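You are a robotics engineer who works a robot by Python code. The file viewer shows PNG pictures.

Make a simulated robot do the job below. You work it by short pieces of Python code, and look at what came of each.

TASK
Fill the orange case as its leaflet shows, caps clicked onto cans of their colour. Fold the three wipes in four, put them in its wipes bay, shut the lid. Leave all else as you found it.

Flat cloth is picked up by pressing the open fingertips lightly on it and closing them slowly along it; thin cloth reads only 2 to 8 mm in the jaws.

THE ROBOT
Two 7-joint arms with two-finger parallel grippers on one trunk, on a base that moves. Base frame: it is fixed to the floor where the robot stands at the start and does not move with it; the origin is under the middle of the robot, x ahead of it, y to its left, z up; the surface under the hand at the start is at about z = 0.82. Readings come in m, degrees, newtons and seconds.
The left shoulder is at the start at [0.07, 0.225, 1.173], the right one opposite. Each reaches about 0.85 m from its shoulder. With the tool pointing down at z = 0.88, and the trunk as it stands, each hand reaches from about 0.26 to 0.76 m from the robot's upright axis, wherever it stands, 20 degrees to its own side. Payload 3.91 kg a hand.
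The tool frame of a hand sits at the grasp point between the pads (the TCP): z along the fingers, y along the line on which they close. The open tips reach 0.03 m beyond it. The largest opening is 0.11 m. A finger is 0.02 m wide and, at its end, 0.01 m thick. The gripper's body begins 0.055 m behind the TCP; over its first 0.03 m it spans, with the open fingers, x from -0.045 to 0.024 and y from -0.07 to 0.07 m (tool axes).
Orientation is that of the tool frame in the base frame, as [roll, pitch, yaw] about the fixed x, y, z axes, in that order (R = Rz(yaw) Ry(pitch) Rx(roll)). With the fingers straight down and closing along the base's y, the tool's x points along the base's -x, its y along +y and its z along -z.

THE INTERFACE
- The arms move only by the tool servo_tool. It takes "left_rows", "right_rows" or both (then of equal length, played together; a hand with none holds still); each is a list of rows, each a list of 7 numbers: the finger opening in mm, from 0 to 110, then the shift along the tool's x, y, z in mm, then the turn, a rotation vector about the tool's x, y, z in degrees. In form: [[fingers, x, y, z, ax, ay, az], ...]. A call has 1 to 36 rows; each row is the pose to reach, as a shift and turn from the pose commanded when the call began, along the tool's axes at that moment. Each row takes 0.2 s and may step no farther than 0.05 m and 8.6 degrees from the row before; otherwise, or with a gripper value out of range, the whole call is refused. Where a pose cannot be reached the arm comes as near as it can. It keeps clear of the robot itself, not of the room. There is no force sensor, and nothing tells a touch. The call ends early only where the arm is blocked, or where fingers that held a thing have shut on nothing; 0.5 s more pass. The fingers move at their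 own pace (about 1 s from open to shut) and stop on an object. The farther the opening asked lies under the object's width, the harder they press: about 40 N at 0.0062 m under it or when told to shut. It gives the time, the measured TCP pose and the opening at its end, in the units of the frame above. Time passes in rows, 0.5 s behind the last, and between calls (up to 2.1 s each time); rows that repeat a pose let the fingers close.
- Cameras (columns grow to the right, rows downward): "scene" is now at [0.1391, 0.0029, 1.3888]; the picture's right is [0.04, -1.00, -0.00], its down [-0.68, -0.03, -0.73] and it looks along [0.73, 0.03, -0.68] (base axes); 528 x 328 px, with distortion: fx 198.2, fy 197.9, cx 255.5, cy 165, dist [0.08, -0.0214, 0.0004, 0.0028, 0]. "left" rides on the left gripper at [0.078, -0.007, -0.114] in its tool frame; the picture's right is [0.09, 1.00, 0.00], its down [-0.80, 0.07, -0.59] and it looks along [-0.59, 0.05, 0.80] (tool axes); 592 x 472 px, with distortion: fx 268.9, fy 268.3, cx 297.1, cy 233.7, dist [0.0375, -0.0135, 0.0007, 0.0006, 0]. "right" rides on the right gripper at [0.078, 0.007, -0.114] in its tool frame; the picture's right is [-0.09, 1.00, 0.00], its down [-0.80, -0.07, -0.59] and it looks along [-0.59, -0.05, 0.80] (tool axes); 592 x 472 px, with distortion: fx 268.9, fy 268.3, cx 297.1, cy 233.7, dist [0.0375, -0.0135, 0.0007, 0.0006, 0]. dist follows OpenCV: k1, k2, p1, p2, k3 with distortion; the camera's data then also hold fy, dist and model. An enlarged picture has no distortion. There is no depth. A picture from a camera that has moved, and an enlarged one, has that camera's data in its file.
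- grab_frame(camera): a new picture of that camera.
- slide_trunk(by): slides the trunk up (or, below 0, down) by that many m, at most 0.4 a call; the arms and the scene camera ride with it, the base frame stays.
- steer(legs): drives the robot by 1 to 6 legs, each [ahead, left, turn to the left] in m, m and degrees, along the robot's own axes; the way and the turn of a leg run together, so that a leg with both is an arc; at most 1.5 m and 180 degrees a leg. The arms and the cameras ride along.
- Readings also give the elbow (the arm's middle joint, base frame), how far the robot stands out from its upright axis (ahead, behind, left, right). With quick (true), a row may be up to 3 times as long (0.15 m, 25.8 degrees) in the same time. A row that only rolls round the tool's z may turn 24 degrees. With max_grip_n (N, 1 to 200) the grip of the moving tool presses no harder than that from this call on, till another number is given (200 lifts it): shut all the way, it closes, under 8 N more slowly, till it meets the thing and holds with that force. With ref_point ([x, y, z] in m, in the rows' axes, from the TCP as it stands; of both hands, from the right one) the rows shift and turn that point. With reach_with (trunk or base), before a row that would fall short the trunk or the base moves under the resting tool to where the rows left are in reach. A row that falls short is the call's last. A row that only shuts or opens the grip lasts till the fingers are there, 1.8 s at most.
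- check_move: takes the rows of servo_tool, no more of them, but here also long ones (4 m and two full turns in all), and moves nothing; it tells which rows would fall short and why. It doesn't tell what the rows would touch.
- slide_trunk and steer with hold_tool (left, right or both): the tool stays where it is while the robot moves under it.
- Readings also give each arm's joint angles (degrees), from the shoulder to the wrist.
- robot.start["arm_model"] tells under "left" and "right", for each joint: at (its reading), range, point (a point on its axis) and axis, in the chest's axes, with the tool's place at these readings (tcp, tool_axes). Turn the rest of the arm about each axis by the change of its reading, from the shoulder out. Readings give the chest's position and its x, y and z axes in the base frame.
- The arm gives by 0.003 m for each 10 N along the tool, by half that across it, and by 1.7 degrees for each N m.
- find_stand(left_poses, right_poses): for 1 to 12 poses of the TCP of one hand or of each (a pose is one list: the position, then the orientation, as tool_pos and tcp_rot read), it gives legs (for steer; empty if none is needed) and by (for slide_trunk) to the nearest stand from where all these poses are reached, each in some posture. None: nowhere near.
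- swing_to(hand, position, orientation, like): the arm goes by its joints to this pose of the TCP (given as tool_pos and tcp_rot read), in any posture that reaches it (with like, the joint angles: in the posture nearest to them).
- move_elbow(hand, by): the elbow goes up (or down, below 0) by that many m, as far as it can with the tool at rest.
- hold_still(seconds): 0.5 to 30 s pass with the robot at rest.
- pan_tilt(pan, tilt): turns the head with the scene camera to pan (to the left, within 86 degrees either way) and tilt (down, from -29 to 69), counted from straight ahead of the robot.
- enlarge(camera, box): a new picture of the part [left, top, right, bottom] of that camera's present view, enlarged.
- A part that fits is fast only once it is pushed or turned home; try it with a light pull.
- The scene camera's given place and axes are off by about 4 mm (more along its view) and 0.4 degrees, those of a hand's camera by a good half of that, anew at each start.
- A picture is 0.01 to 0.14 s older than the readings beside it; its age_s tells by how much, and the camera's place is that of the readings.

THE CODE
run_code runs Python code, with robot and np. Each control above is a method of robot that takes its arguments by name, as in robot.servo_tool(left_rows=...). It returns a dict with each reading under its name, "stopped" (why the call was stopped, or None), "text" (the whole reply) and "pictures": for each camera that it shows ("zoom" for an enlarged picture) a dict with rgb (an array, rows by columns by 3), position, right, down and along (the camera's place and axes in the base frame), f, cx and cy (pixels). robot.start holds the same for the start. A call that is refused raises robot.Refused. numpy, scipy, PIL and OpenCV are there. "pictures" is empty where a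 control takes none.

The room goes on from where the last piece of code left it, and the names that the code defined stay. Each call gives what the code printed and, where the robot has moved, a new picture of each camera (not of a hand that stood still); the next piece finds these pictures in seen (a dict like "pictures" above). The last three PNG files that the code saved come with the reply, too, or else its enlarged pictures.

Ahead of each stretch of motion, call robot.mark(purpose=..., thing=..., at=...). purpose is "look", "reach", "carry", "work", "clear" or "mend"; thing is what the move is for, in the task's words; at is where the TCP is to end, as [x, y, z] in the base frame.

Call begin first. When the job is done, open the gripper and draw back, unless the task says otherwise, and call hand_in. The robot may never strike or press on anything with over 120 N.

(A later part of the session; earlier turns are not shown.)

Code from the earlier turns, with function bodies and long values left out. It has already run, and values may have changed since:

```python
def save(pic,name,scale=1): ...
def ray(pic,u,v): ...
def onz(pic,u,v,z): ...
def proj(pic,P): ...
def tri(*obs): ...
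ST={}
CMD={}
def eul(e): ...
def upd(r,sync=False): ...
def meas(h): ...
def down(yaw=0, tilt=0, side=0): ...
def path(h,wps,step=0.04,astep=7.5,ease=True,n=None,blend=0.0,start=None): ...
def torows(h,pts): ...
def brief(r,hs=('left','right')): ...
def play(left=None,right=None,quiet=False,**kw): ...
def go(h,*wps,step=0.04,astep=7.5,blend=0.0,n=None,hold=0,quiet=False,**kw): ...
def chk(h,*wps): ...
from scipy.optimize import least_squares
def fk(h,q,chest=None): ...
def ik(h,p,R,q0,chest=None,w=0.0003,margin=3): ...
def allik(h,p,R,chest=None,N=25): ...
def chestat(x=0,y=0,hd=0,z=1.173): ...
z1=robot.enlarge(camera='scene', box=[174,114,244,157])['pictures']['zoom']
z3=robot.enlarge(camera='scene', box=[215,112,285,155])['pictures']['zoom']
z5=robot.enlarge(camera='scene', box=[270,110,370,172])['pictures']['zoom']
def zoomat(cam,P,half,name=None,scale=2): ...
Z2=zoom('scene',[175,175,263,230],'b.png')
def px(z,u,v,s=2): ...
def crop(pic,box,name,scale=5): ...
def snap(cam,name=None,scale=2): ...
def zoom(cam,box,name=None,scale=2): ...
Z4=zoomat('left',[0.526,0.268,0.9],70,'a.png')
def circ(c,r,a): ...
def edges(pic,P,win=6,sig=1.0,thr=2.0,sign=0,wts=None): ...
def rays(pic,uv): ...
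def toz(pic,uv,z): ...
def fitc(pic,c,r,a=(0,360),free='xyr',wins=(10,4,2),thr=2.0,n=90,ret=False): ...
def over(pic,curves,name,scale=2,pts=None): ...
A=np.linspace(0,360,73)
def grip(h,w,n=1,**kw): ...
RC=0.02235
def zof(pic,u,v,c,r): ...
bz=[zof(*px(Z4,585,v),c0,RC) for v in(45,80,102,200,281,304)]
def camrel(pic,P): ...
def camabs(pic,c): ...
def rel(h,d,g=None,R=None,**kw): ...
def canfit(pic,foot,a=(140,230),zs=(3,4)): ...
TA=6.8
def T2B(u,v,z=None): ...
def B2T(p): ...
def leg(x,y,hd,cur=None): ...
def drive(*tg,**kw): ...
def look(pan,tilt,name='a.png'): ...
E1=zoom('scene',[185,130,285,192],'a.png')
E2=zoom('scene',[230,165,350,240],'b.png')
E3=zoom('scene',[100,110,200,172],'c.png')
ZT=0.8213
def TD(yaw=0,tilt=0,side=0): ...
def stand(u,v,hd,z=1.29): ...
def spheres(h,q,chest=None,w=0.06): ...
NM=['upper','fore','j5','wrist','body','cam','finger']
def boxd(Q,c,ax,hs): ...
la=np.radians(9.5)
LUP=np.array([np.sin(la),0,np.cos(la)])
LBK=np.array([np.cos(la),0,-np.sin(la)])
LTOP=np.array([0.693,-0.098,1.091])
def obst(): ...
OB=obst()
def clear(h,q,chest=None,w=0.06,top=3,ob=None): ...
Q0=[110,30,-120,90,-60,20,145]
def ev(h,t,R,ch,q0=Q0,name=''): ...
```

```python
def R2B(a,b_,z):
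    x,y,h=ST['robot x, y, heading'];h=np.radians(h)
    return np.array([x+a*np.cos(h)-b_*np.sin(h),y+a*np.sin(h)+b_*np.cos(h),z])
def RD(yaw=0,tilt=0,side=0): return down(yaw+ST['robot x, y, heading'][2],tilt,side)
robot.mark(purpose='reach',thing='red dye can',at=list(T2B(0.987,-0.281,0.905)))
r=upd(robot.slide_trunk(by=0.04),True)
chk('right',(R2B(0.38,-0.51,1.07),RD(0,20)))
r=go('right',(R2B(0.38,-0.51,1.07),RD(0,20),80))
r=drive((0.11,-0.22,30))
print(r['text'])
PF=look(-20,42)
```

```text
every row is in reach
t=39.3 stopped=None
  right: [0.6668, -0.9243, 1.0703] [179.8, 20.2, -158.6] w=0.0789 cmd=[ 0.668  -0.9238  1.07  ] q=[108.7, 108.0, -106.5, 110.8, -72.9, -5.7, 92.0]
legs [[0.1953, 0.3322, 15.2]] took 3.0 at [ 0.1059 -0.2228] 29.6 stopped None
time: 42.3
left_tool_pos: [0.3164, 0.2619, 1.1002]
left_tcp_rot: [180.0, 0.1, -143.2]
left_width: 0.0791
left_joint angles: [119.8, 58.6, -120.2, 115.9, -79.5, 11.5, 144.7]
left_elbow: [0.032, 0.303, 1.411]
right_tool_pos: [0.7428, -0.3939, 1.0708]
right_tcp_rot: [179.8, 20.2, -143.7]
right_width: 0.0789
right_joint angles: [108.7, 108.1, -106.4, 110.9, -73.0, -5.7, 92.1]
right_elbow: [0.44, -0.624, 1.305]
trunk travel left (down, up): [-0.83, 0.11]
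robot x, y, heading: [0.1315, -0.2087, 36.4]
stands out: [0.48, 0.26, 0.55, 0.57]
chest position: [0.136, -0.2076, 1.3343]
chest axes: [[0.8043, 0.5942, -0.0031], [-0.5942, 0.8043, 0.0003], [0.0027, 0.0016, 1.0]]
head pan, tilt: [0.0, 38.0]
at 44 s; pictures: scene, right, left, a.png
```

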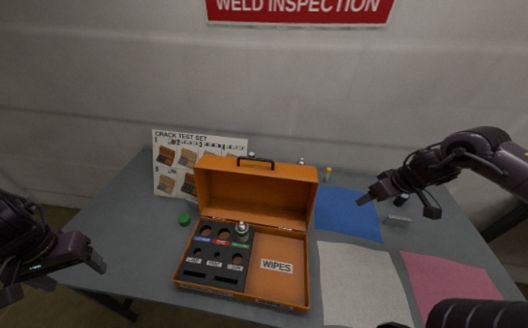

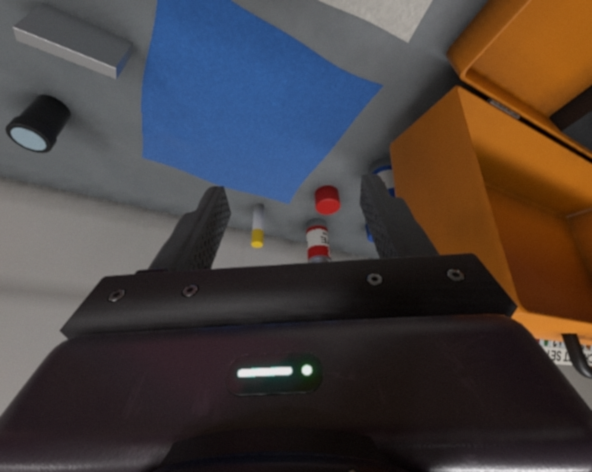

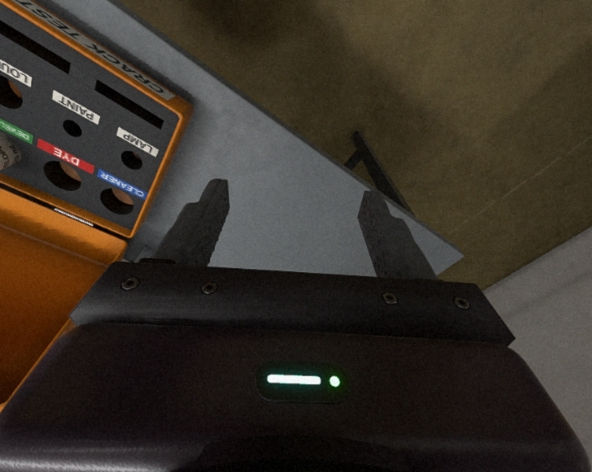

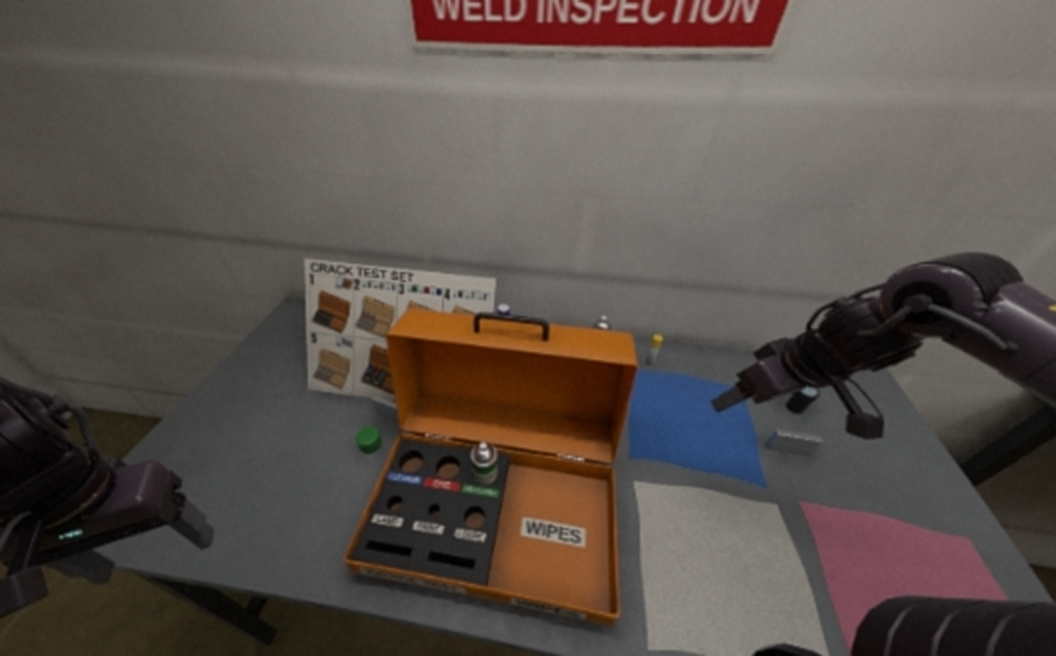

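```python
RA=snap('right');RA['cam']='right'
RAz=zoom('right',[230,140,430,300])
r=drive((0.19,-0.22,30))
RB=snap('right');RB['cam']='right'
RBz=zoom('right',[230,110,460,293],'a.png')
PG=snap('scene','b.png')
```

```text
legs [[0.0744, -0.0393, 0.5]] took 1.8 at [ 0.189  -0.2217] 30.1 stopped None
at 45 s; pictures: scene, right, left, a.png, b.png
```

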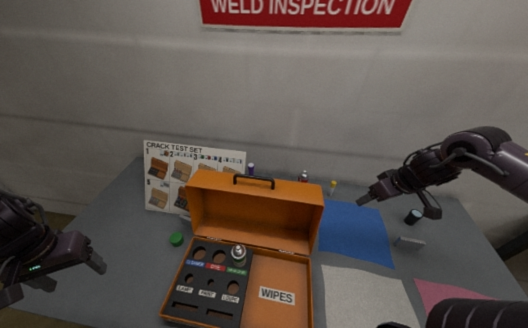

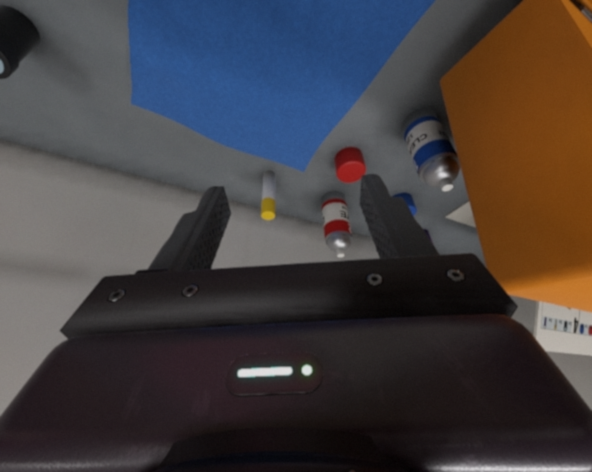

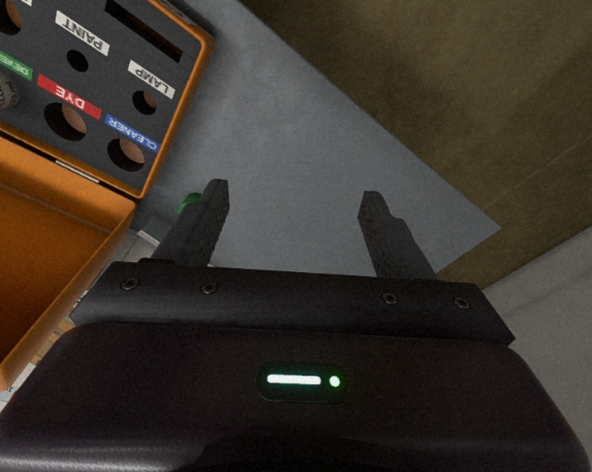

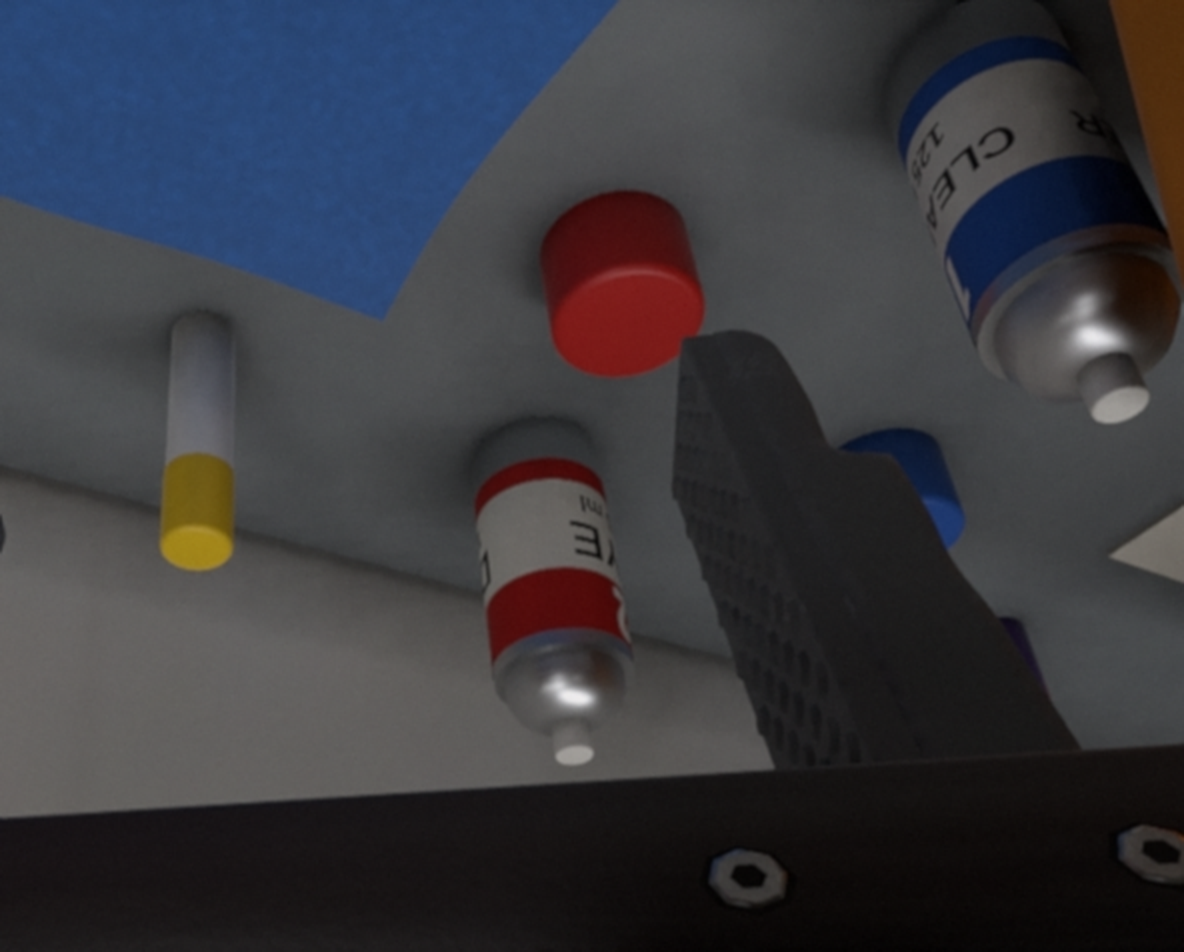

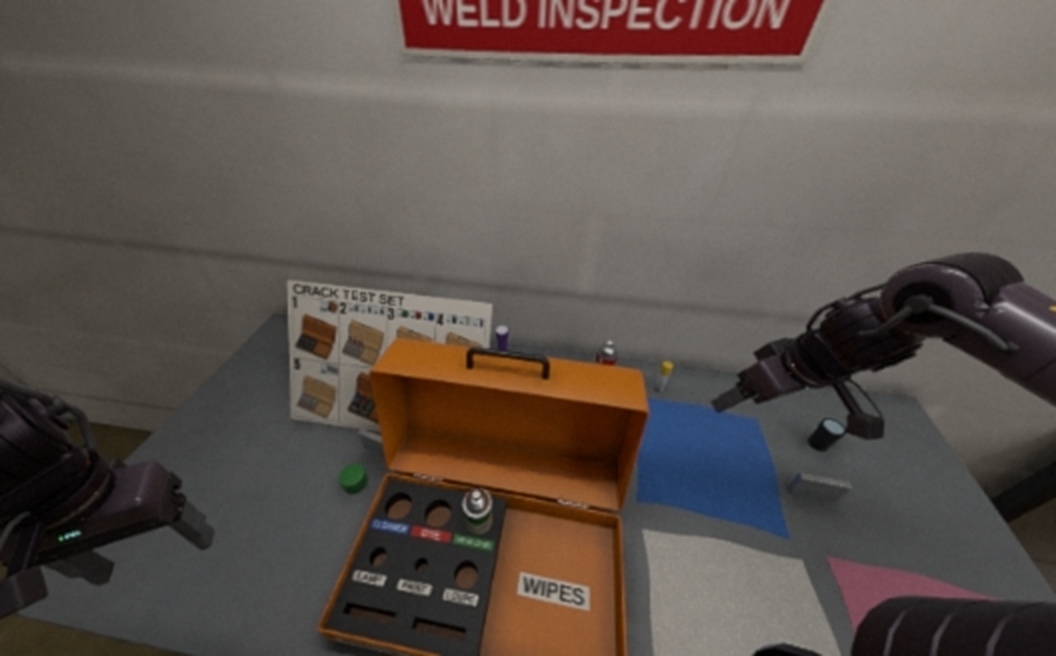

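```python
print('blue can',B2T(onz(*px(RBz,1119,404),0.9414)))
print('red can',B2T(onz(*px(RBz,574,754),0.9414)))
print('red cap',B2T(onz(*px(RBz,626,323),0.855)))
print('blue cap near edge',B2T(onz(*px(RBz,895,430),ZT)))
print('paint',B2T(onz(*px(RBz,197,548),0.907)),B2T(tri(px(RBz,197,548),px(E1,854,343))[0]))
print('lamp',B2T(onz(*px(RBz,1008,619),ZT)),B2T(tri(px(PG,503,330),px(E1,159,170))[0]))
print('leaf corner',B2T(onz(*px(RBz,1108,556),ZT)))
print('lid back bottom',tri((RB,440,77),(RA,390,142)), B2T(tri((RB,440,77),(RA,390,142))[0]))
print('lid front bottom',B2T(tri((RB,523,0),(RA,458,85))[0]))
print('far edge',B2T(onz(*px(RBz,0,466),ZT)),B2T(onz(*px(RBz,730,663),ZT)))
print('lid back top',B2T(onz(RB,491,283,1.076)),B2T(onz(*px(PG,643,370),1.076)))
zz=zoom('scene',[235,150,345,218],'a.png')
crop(RA,(330,60,592,380),'b.png',3)
```

```text
blue can [ 0.8097 -0.26    0.9414]
red can [ 0.9928 -0.2848  0.9414]
red cap [ 0.8977 -0.3163  0.855 ]
blue cap near edge [ 0.927  -0.1745  0.8213]
paint [ 0.9812 -0.4154  0.907 ] [ 1.0192 -0.4021  0.874 ]
lamp [ 1.     -0.0405  0.8213] [ 1.0024 -0.0363  0.9255]
leaf corner [ 0.9503 -0.0383  0.8213]
lid back bottom (array([ 0.776 , -0.2208,  0.8587]), [0.3, 0.3]) [ 0.7444 -0.3112  0.8587]
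lid front bottom [ 0.6672 -0.2609  0.8133]
far edge [ 1.0695 -0.4592  0.8213] [ 1.075  -0.1309  0.8213]
lid back top [ 0.7852 -0.3097  1.076 ] [ 0.7857 -0.3084  1.076 ]
at 45 s; pictures: a.png, b.png
```

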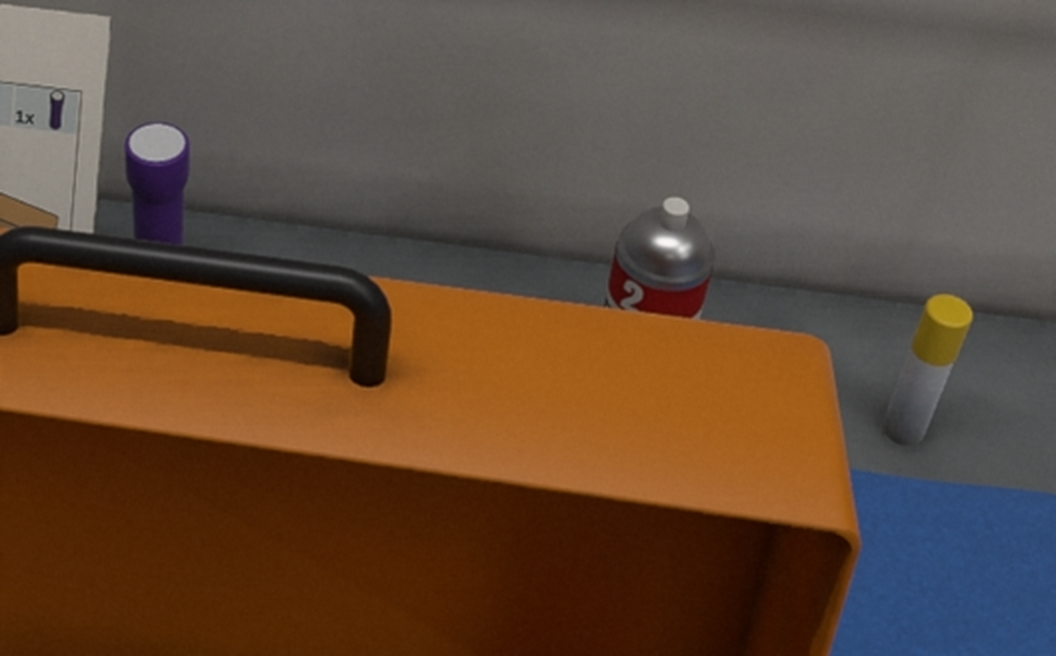

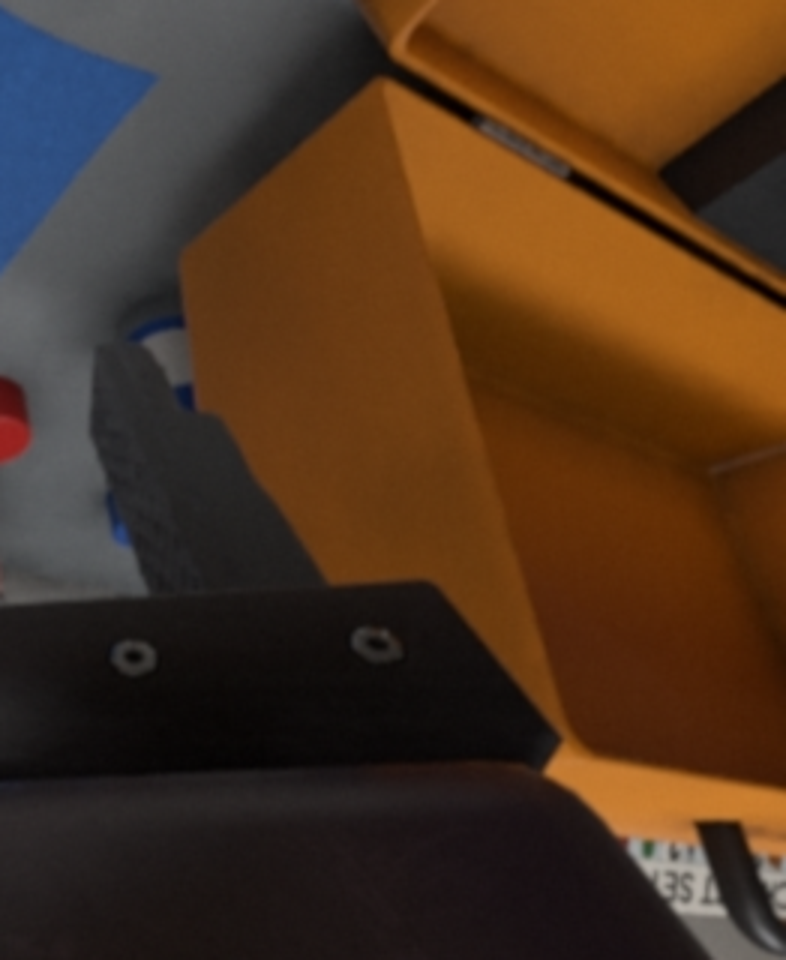

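```python
OB['leafback']=(np.array([0.925,0.172,0.952]),[[0.982,0,0.187],[0,1,0],[-0.187,0,0.982]],np.array([0.003,0.21,0.133]))
IT=dict(redcan=(0.99,-0.283,0.023,0.942),bluecan=(0.808,-0.258,0.023,0.942),redcap=(0.894,-0.314,0.023,0.857),bluecap=(0.94,-0.157,0.023,0.857),paint=(0.977,-0.413,0.01,0.91),lamp=(1.002,-0.036,0.017,0.926),loupe=(0.89,-0.705,0.022,0.885),greencan=(0.608,-0.073,0.023,0.946))
def pathchk(h,pts,skip=(),held=None,chest=None,q=None,verbose=False):
    """held: list of (tool-frame point, radius)"""
    q=np.array(q if q is not None else ST[h+'_joint angles'],float);worst={};short=0
    for i,(p,R,g) in enumerate(pts):
        q,e,a=ik(h,p,R,q,chest,w=0.0002,margin=1);short=max(short,e)
        S=spheres(h,q,chest,g/1000)
        if held is not None: S=np.vstack([S]+[[*(p+R.apply(c)),r_,7] for c,r_ in held])
        Q=np.array([B2T(x) for x in S[:,:3]]);ds={}
        for k,(c,ax,hs) in OB.items(): ds[k]=boxd(Q,c,ax,hs)-S[:,3]
        for k,(u,v,r_,zt) in IT.items():
            a_=np.hypot(Q[:,0]-u,Q[:,1]-v)-r_;b_=Q[:,2]-zt
            ds[k]=np.hypot(np.maximum(a_,0),np.maximum(b_,0))+np.minimum(np.maximum(a_,b_),0)-S[:,3]
        for k,d in ds.items():
            if k in skip: continue
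            j=np.argmin(d)
            if k not in worst or d[j]<worst[k][0]: worst[k]=(round(float(d[j]),3),k,(NM+['held'])[int(S[j,4])],i)
        if verbose: print(i,np.round(B2T(p),3),np.round(q),round(e,4))
    print('n',len(pts),'short',round(short,4),'q_end',np.round(q),sorted(worst.values())[:5])
    return q
def rchk(h,pts):
    idx=np.unique(np.linspace(0,len(pts)-1,min(36,len(pts))).round().astype(int))
    print(robot.check_move(**{h+'_rows':torows(h,[pts[i] for i in idx])})['text'])
print(B2T(meas('right')[0]))
pts=path('right',[(T2B(0.89,-0.42,1.03),TD(27,20)),(T2B(0.962,-0.296,0.987),TD(25,20),76)],blend=0.8)
pathchk('right',pts);rchk('right',pts)
ZFr=zoom('right',[175,140,415,331])
p,R=meas('right');w=ST['right_width']
over(ZFr,[p+R.apply([[0.01,sg*w/2,0.0],[0.01,sg*w/2,0.03],[-0.01,sg*w/2,0.03],[-0.01,sg*w/2,0.0]]) for sg in(-1,1)],'c.png')
```

```text
[ 0.779  -0.4706  1.07  ]
n 8 short 0.0 q_end [  91.   53. -113.   62.  -51.    4.  109.] [(0.027, 'redcan', 'finger', 7), (0.049, 'lidback', 'cam', 7), (0.049, 'lidtop', 'cam', 7), (0.05, 'lidR', 'cam', 7), (0.067, 'paint', 'finger', 5)]
every row is in reach
at 45 s; pictures: scene, c.png
```

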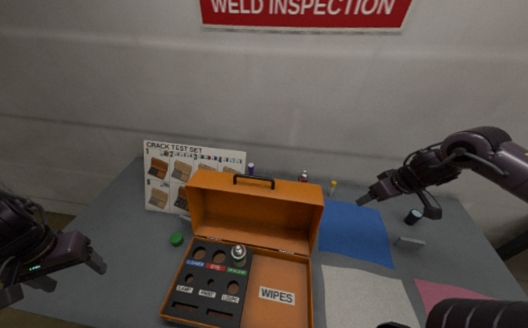

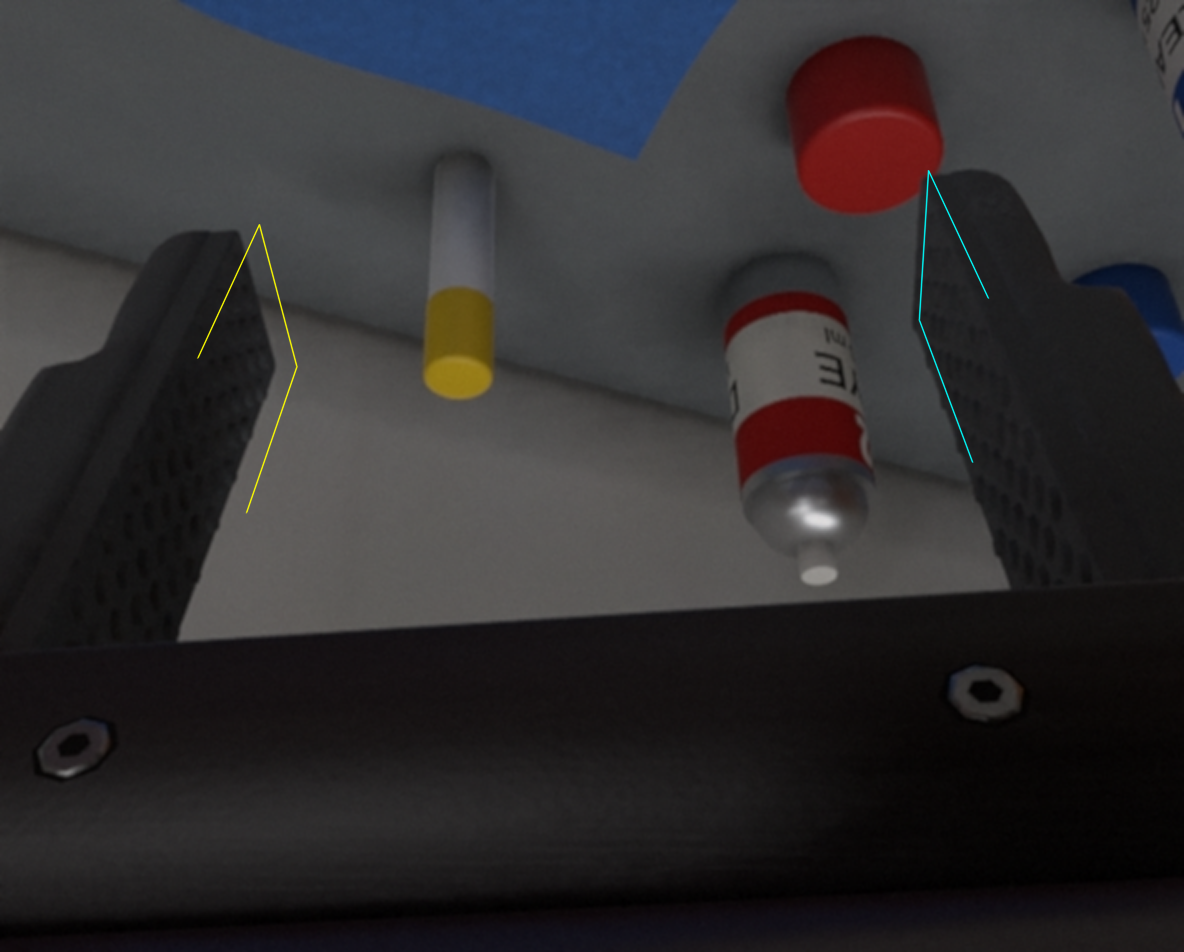

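```python
r=play(right=pts)
RC1=snap('right');RC1['cam']='right'
RC1z=zoomat('right',T2B(0.99,-0.283,0.9),70,'a.png')
RC1w=zoom('right',[330,0,592,208],'b.png')
```

```text
t=48.1 stopped=None
  right: [0.9906, -0.1812, 0.9884] [179.9, 19.9, -148.2] w=0.0759 cmd=[ 0.9903 -0.18    0.987 ] q=[91.6, 54.0, -113.8, 63.7, -50.6, 4.5, 109.2]
at 48 s; pictures: scene, right, a.png, b.png
```

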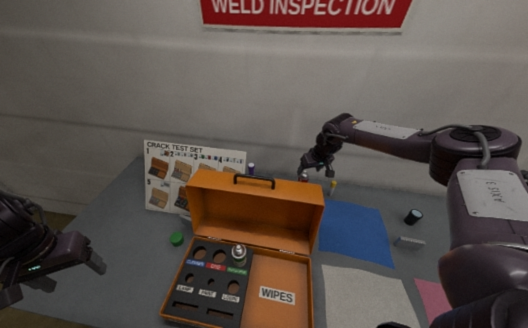

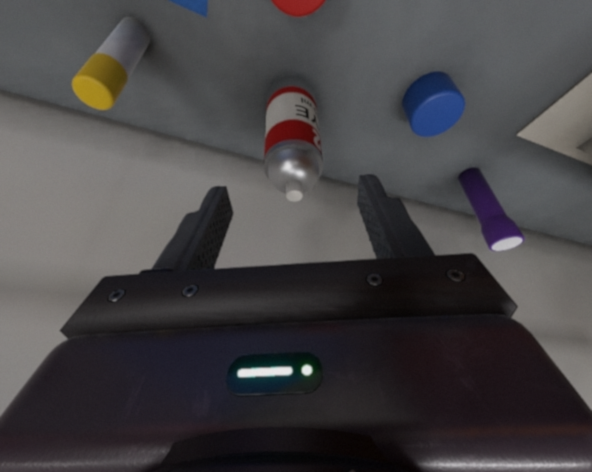

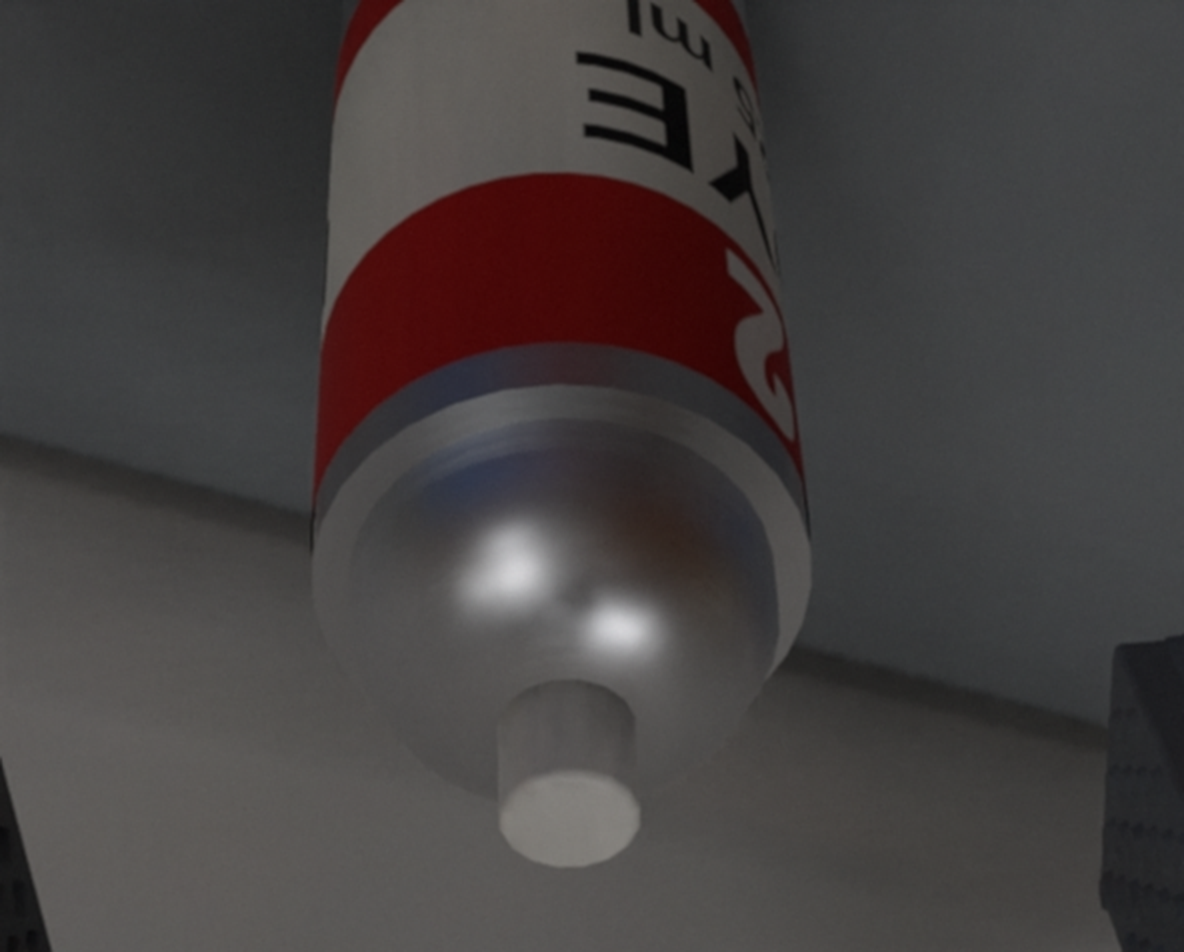

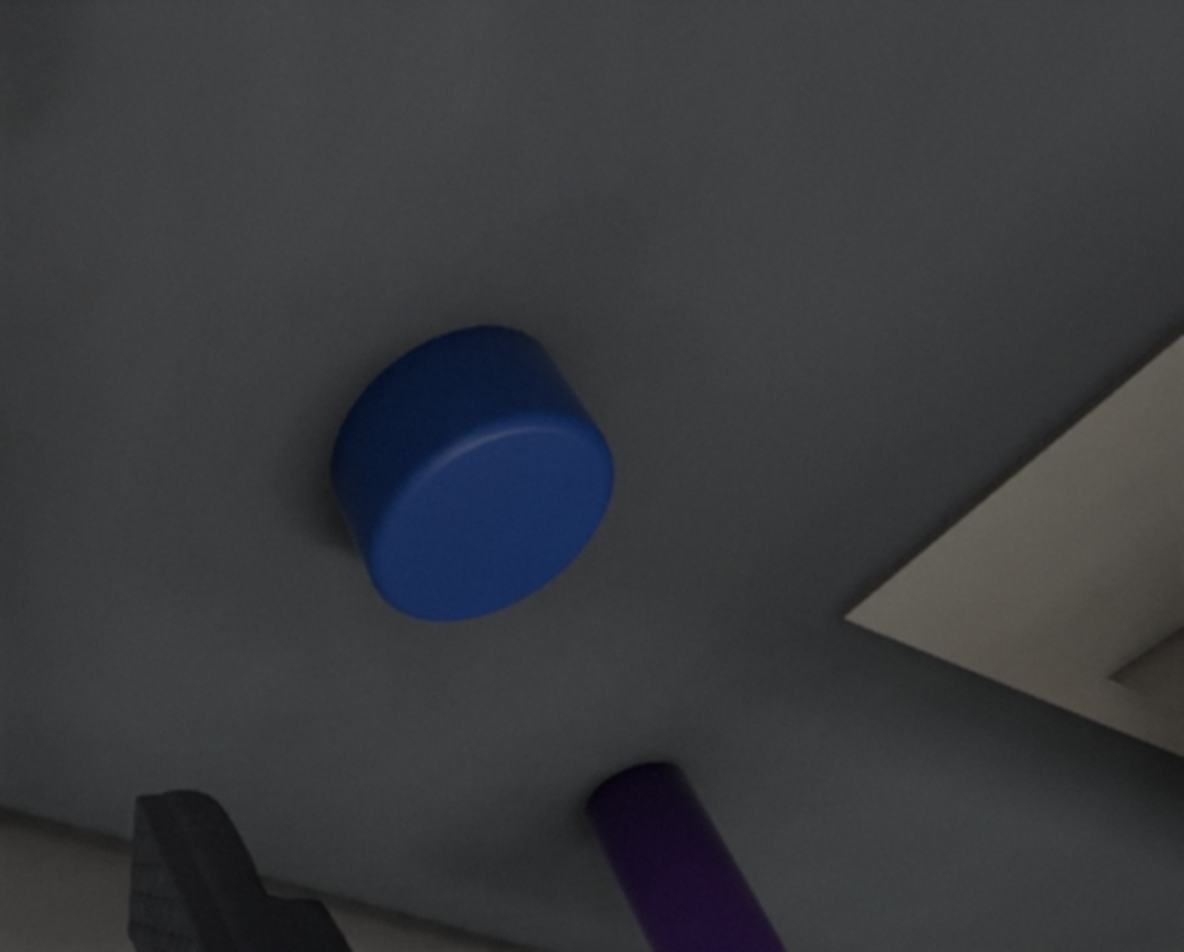

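```python
def frame(ax):
    ax=np.array(ax,float);ax/=np.linalg.norm(ax);e1=np.array([1,0,0.])-ax*ax[0];e1/=np.linalg.norm(e1);return e1,np.cross(ax,e1),ax
def ring(c,ax,h,r,a):
    e1,e2,ax=frame(ax);a=np.radians(np.asarray(a,float))
    return np.array(c)+ax*h+r*(np.cos(a)[:,None]*e1+np.sin(a)[:,None]*e2)
def facing(pic,c,ax=(0,0,1)):
    e1,e2,ax=frame(ax);d=np.array(pic['position'])-c;return np.degrees(np.arctan2(d@e2,d@e1))
def fitcyl(pic,c,rings,ax=(0,0,1),free='xyz',wins=(10,4,2),thr=1.5,show=None):
    """rings: (h,r,halfarc[,centre offset]) arcs centred on the side facing the camera"""
    c=np.array(c,float);ax=np.array(ax,float);ax/=np.linalg.norm(ax)
    for w in wins:
        E=[]
        for rg in rings:
            a0=facing(pic,c,ax)+(rg[3] if len(rg)>3 else 0)
            E.append(edges(pic,ring(c,ax,rg[0],rg[1],np.linspace(a0-rg[2],a0+rg[2],60)),w,thr=thr))
        RY=[rays(pic,e) if len(e) else None for e in E]
        def un(x):
            cc=c.copy();cc[:2]+=x[:2]/1000;i=2;aa=ax.copy()
            if 'z' in free: cc[2]+=x[i]/1000;i+=1
            if 't' in free: aa[:2]+=x[i:i+2]/100;aa/=np.linalg.norm(aa)
            return cc,aa
        def f(x):
            cc,aa=un(x);out=[]
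            for rg,ry in zip(rings,RY):
                if ry is None: continue
                o,d=ry;p0=cc+aa*rg[0];t=((p0-o)@aa)/(d@aa);Q=o+d*t[:,None]
                out.append((np.linalg.norm(Q-p0,axis=1)-rg[1])*1000)
            return np.concatenate(out)
        s=least_squares(f,np.zeros(2+('z' in free)+2*('t' in free)),loss='cauchy',f_scale=0.2);c,ax=un(s.x)
    if show:
        over(pic,[ring(c,ax,rg[0],rg[1],A) for rg in rings],show)
    return c,ax,int((np.abs(s.fun)<0.4).sum()),len(s.fun),round(float(np.median(np.abs(s.fun))),3)
HB=[z-0.8213 for z in bz]
CANR=[(HB[i],RC,65) for i in(1,2,3,4,5)]
print('check on green',fitcyl(Z4,[0.5286,0.2672,0.8213],CANR),fitcyl(Z4,[0.5286,0.2672,0.8213],CANR,free='xyzt'))
RC1y=zoom('right',[222,70,362,210])
n0=onz(*px(RC1z,570,818),0.9414);print(B2T(n0))
f=fitcyl(RC1y,[*n0[:2],0.8213],CANR,wins=(14,8,4,2),show='a.png');print(f,B2T(f[0]))
print(fitcyl(RC1y,f[0],CANR,free='xyzt'))
print('tri nozzle',tri(px(RC1z,570,818),px(RBz,574,754)))
print('blue cap',B2T(onz(*px(RC1w,493,517),0.855)),'lamp',B2T(tri((RC1,507,243),px(zz,157,143))[0]),B2T(onz(RC1,507,243,0.925)))
print('leaf',B2T(onz(*px(RC1w,843,619),ZT)),B2T(onz(*px(RC1w,1108,677),ZT+0.003)))
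```

```text
check on green (array([0.528 , 0.267 , 0.8233]), array([0., 0., 1.]), 287, 287, 0.068) (array([0.5275, 0.2669, 0.8264]), array([-0.005 ,  0.0001,  1.    ]), 272, 272, 0.033)
[ 0.9926 -0.2856  0.9414]
(array([ 1.0196, -0.166 ,  0.8205]), array([0., 0., 1.]), 263, 267, 0.139) [ 0.9928 -0.2855  0.8205]
(array([ 1.0177, -0.1668,  0.8255]), array([-0.0129, -0.0087,  0.9999]), 263, 267, 0.095)
tri nozzle (array([ 1.0182, -0.1666,  0.9425]), [0.1, 0.1])
blue cap [ 0.9438 -0.1678  0.855 ] lamp [ 1.0119 -0.0328  0.9202] [ 1.0102 -0.0392  0.925 ]
leaf [ 0.9501 -0.0393  0.8213] [0.9388 0.0396 0.8243]
at 48 s; pictures: a.png
```

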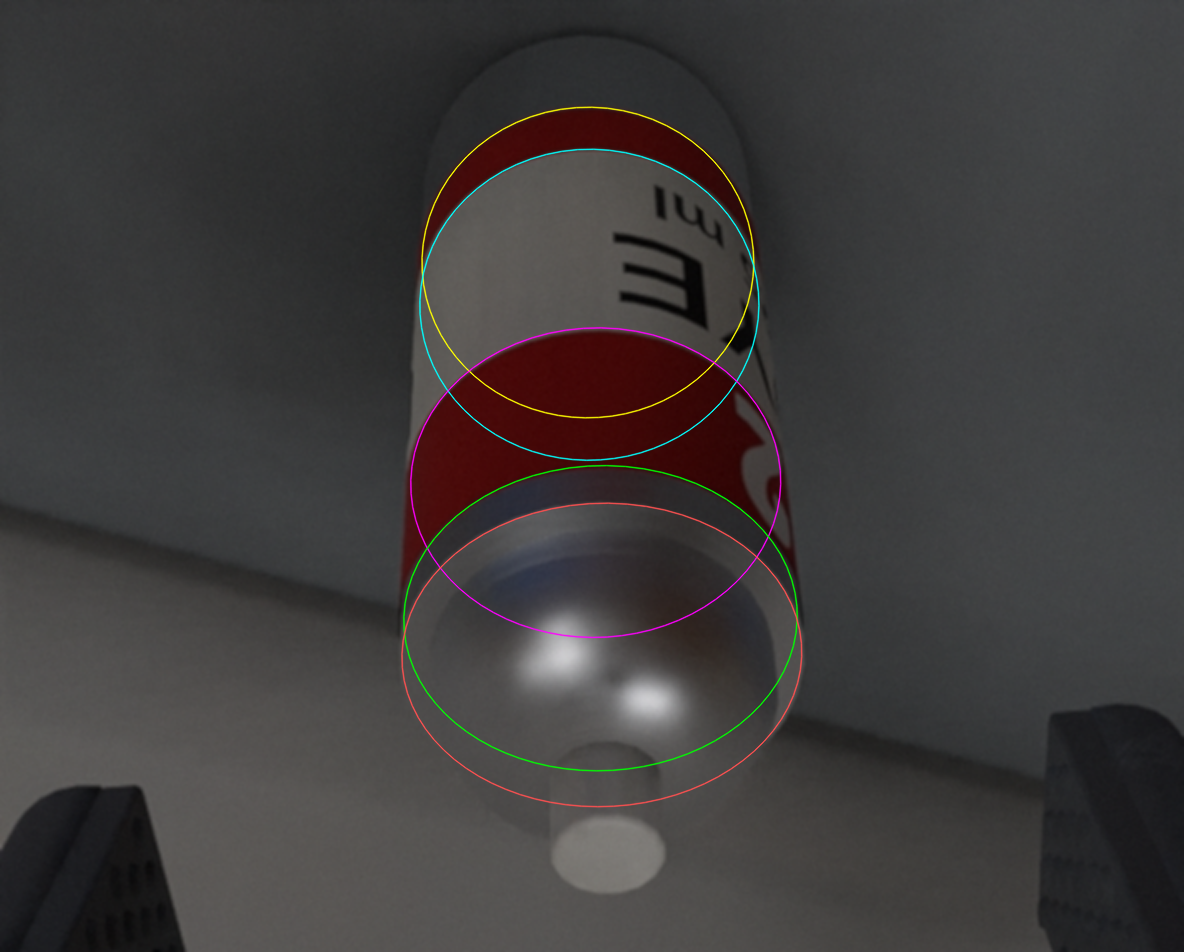

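```python
CMD['right']=meas('right')
Rg=TD(25,20)
tgt=np.array([1.0182,-0.1666,0.903])+Rg.apply([0,0.0017,0])
pts=path('right',[(tgt+Rg.apply([0,0,-0.05]),Rg,72),(tgt,Rg,66)],step=0.03)
pathchk('right',pts,skip=('redcan',));rchk('right',pts)
r=play(right=pts)
r=grip('right',30,max_grip_n=30)
RG1=zoom('right',[222,110,372,260],'a.png')
```

```text
n 5 short 0.0 q_end [  78.   38. -116.   37.  -41.   14.  108.] [(0.041, 'wall', 'body', 4), (0.053, 'lidback', 'cam', 0), (0.054, 'lidR', 'cam', 0), (0.054, 'lidtop', 'cam', 0), (0.063, 'paint', 'body', 4)]
every row is in reach
t=50.1 stopped=None
  right: [1.0169, -0.1644, 0.9022] [-179.6, 20.0, -148.0] w=0.0669 cmd=[ 1.0173 -0.1652  0.903 ] q=[78.6, 39.5, -116.1, 40.4, -40.3, 12.5, 108.4]
t=51.7 stopped=None
  right: [1.0168, -0.1642, 0.9023] [-179.6, 20.1, -148.0] w=0.0442 cmd=[ 1.0173 -0.1652  0.903 ] q=[78.6, 39.6, -116.0, 40.5, -40.2, 12.4, 108.3]
at 52 s; pictures: scene, right, a.png
```

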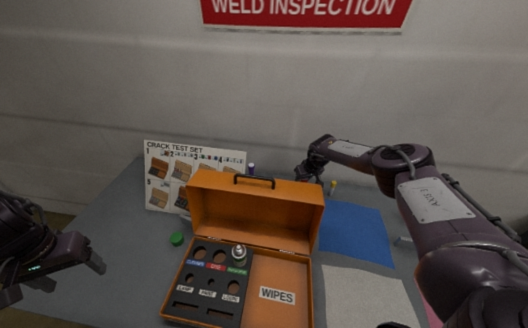

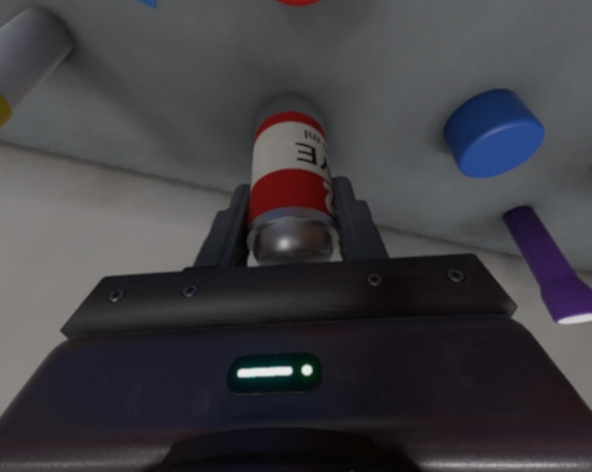

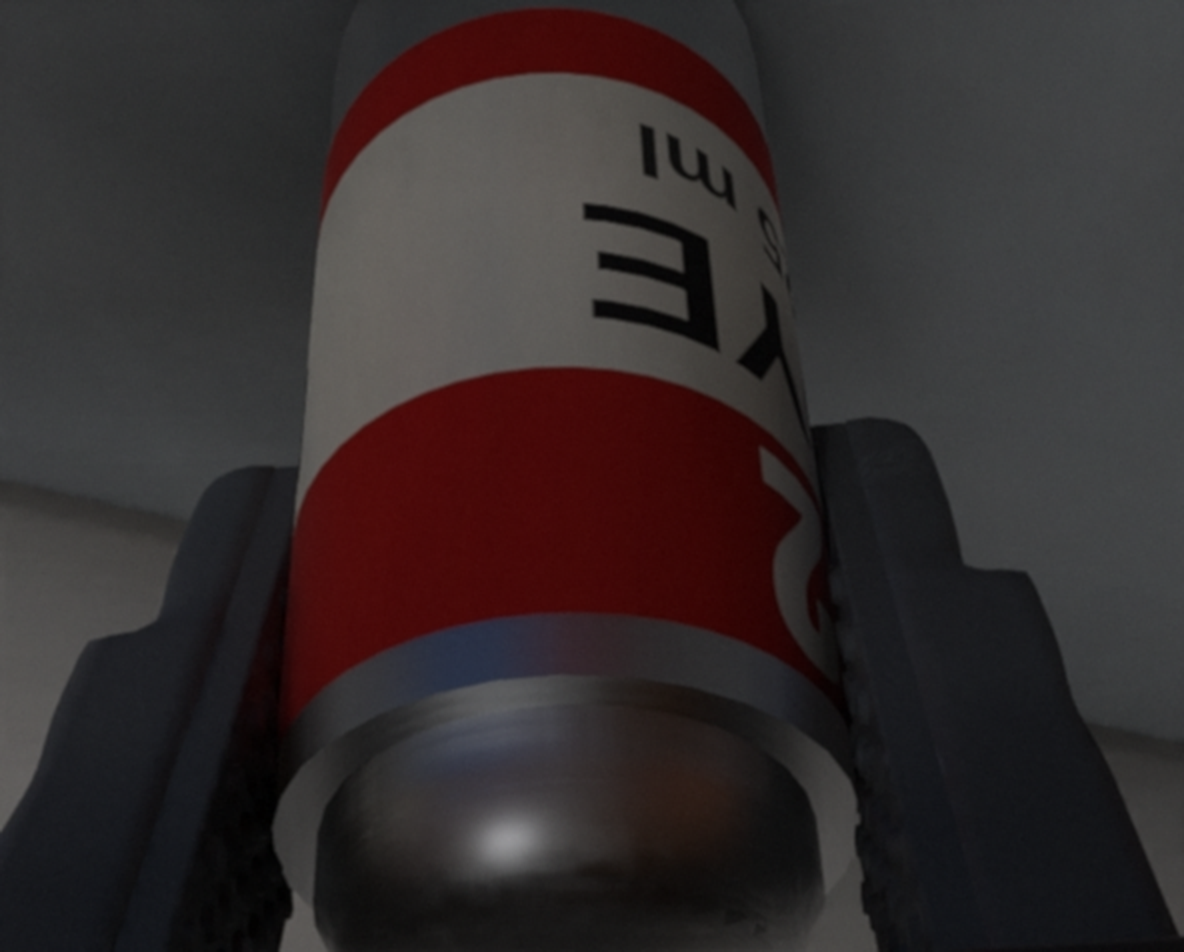

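```python
def hold_set(pic,c,ax=(0,0,1)):
    return camrel(pic,c),camrel(pic,np.array(c)+np.array(ax)*0.1)
def hold_get(pic,H):
    c=camabs(pic,H[0]);ax=camabs(pic,H[1])-c;return c,ax/np.linalg.norm(ax)
f=fitcyl(RG1,[1.0182,-0.1666,0.822],CANR,free='xy',wins=(14,8,4,2));print(f)
print(fitcyl(RG1,f[0],CANR,free='xyz'),fitcyl(RG1,f[0],CANR,free='xyzt'))
HOLD=hold_set(RG1,f[0])
p,R=meas('right');footT=R.inv().apply(f[0]-p);axT=R.inv().apply([0,0,1]);print(footT,axT)
heldcan=[(footT+axT*h,0.023) for h in(0.023,0.05,0.08)]
CMD['right']=meas('right')
Rd=TD(55,20)
DYE=np.array([0.6036,0.0711,0.8545])
hov=DYE+[0,0,0.012]-Rd.apply(footT);print(B2T(hov))
wps=[(p+[0,0,0.04],),(T2B(0.96,-0.31,1.01),TD(25,20)),(T2B(0.87,-0.43,1.02),TD(25,20)),(T2B(0.70,-0.45,1.02),TD(25,10)),(T2B(0.59,-0.41,1.03),TD(32,5)),(T2B(0.54,-0.2,1.05),TD(45,10)),(T2B(0.57,-0.0,1.05),Rd),(hov+[0,0,0.05],Rd),(hov,Rd)]
pts=path('right',wps,blend=0.8,step=0.04)
pathchk('right',pts,skip=('redcan',),held=heldcan);rchk('right',pts)
```

```text
(array([ 1.0186, -0.1654,  0.822 ]), array([0., 0., 1.]), 185, 185, 0.104)
(array([ 1.0182, -0.1656,  0.8226]), array([0., 0., 1.]), 199, 199, 0.115) (array([ 1.0176, -0.1665,  0.825 ]), array([-0.0201, -0.0004,  0.9998]), 210, 211, 0.06)
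[ 0.0268 -0.0014  0.0757] [-0.3437 -0.0066 -0.9391]
[ 0.6062 -0.0006  0.9468]
n 29 short 0.0133 q_end [  80.   24. -105.  100.  -59.  -27.  136.] [(0.026, 'greencan', 'finger', 28), (0.031, 'lidtop', 'body', 26), (0.042, 'wall', 'body', 0), (0.053, 'lidR', 'body', 17), (0.056, 'redcap', 'held', 0)]
right hand would fall short: row 16, 17, 18, 19, 20, 21, 22, 23, 24 (row 16: joint 4, 5 at its end (1 is at the shoulder); short by 0.019 m and 1.0 degrees; another posture of the arm reaches the last pose; with reach_with the robot looks for a place from which the rows are in reach)
at 52 s; pictures: scene
```

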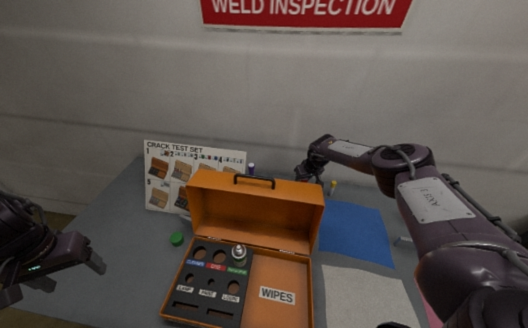

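```python
wps=[(p+[0,0,0.04],),(T2B(0.96,-0.31,1.0),TD(25,20)),(T2B(0.87,-0.43,1.0),TD(25,15)),(T2B(0.70,-0.44,0.975),TD(25,0)),(T2B(0.605,-0.39,0.97),TD(35,-3)),(T2B(0.565,-0.25,0.975),TD(45,0)),(T2B(0.535,-0.08,0.99),TD(52,12)),(T2B(0.56,0.0,0.99),Rd),(hov+[0,0,0.02],Rd),(hov,Rd)]
pts=path('right',wps,blend=0.8,step=0.04)
pathchk('right',pts,skip=('redcan',),held=heldcan);rchk('right',pts)
```

```text
n 27 short 0.0 q_end [  86.   22. -112.  101.  -55.  -23.  139.] [(0.021, 'greencan', 'finger', 22), (0.032, 'lidR', 'body', 16), (0.039, 'lidtop', 'body', 25), (0.042, 'wall', 'body', 0), (0.05, 'paint', 'held', 4)]
every row is in reach
at 52 s; pictures: scene
```

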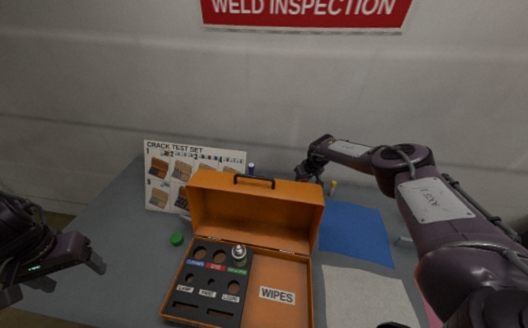

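```python
robot.mark(purpose='carry',thing='red dye can',at=list(hov-[0,0,0.04]))
r=play(right=pts)
HOLES=dict(dev=(0,-0.072,0.0231),dye=(0,0,0.0231),clean=(0,0.072,0.0231),loupe=(-0.080,-0.072,0.0188),paint=(-0.080,0,0.0107),lamp=(-0.080,0.072,0.01367))
FOAM=[0.6036,0.0711,0.8545,6.85]
def holepos(k,F=None):
    F=FOAM if F is None else F;a=np.radians(F[3]);u,v,_=HOLES[k]
    return np.array([F[0]+u*np.cos(a)-v*np.sin(a),F[1]+u*np.sin(a)+v*np.cos(a),F[2]])
def fitfoam(pics,names,F=None,free='xyzr',wins=(14,7,3,2),show=None):
    F=np.array(FOAM if F is None else F,float)
    for w in wins:
        D=[]
        for pic in pics:
            for k in names:
                a=(0,360)
                if not isinstance(k,str): k,a=k
                E=edges(pic,circ(holepos(k,F),HOLES[k][2],np.linspace(a[0],a[1],70)),w,thr=2.0)
                if len(E): D.append((k,)+rays(pic,E))
        def un(x):
            G=F.copy();G[:2]+=x[:2]/1000;i=2
            if 'z' in free: G[2]+=x[i]/1000;i+=1
            if 'r' in free: G[3]+=x[i]
            return G
        def f(x):
            G=un(x);out=[]
            for k,o,d in D:
                Q=o+d*((G[2]-o[2])/d[:,2])[:,None];out.append((np.linalg.norm(Q[:,:2]-holepos(k,G)[:2],axis=1)-HOLES[k][2])*1000)
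            return np.concatenate(out)
        s=least_squares(f,np.zeros(len(free)),loss='cauchy',f_scale=0.3);F=un(s.x)
    if show: over(pics[0],[circ(holepos(k,F),HOLES[k][2],A) for k in HOLES],show)
    print('foam',F,int((np.abs(s.fun)<0.5).sum()),len(s.fun),round(float(np.median(np.abs(s.fun))),2))
    return F
RH1=zoom('right',[150,0,500,279],'a.png')
```

```text
t=57.6 stopped=None
  right: [0.6002, 0.0726, 0.9484] [180.0, 20.2, -118.4] w=0.0442 cmd=[0.602  0.0712 0.9468] q=[87.8, 21.8, -113.4, 102.1, -53.9, -23.3, 141.3]
at 58 s; pictures: scene, right, a.png
```

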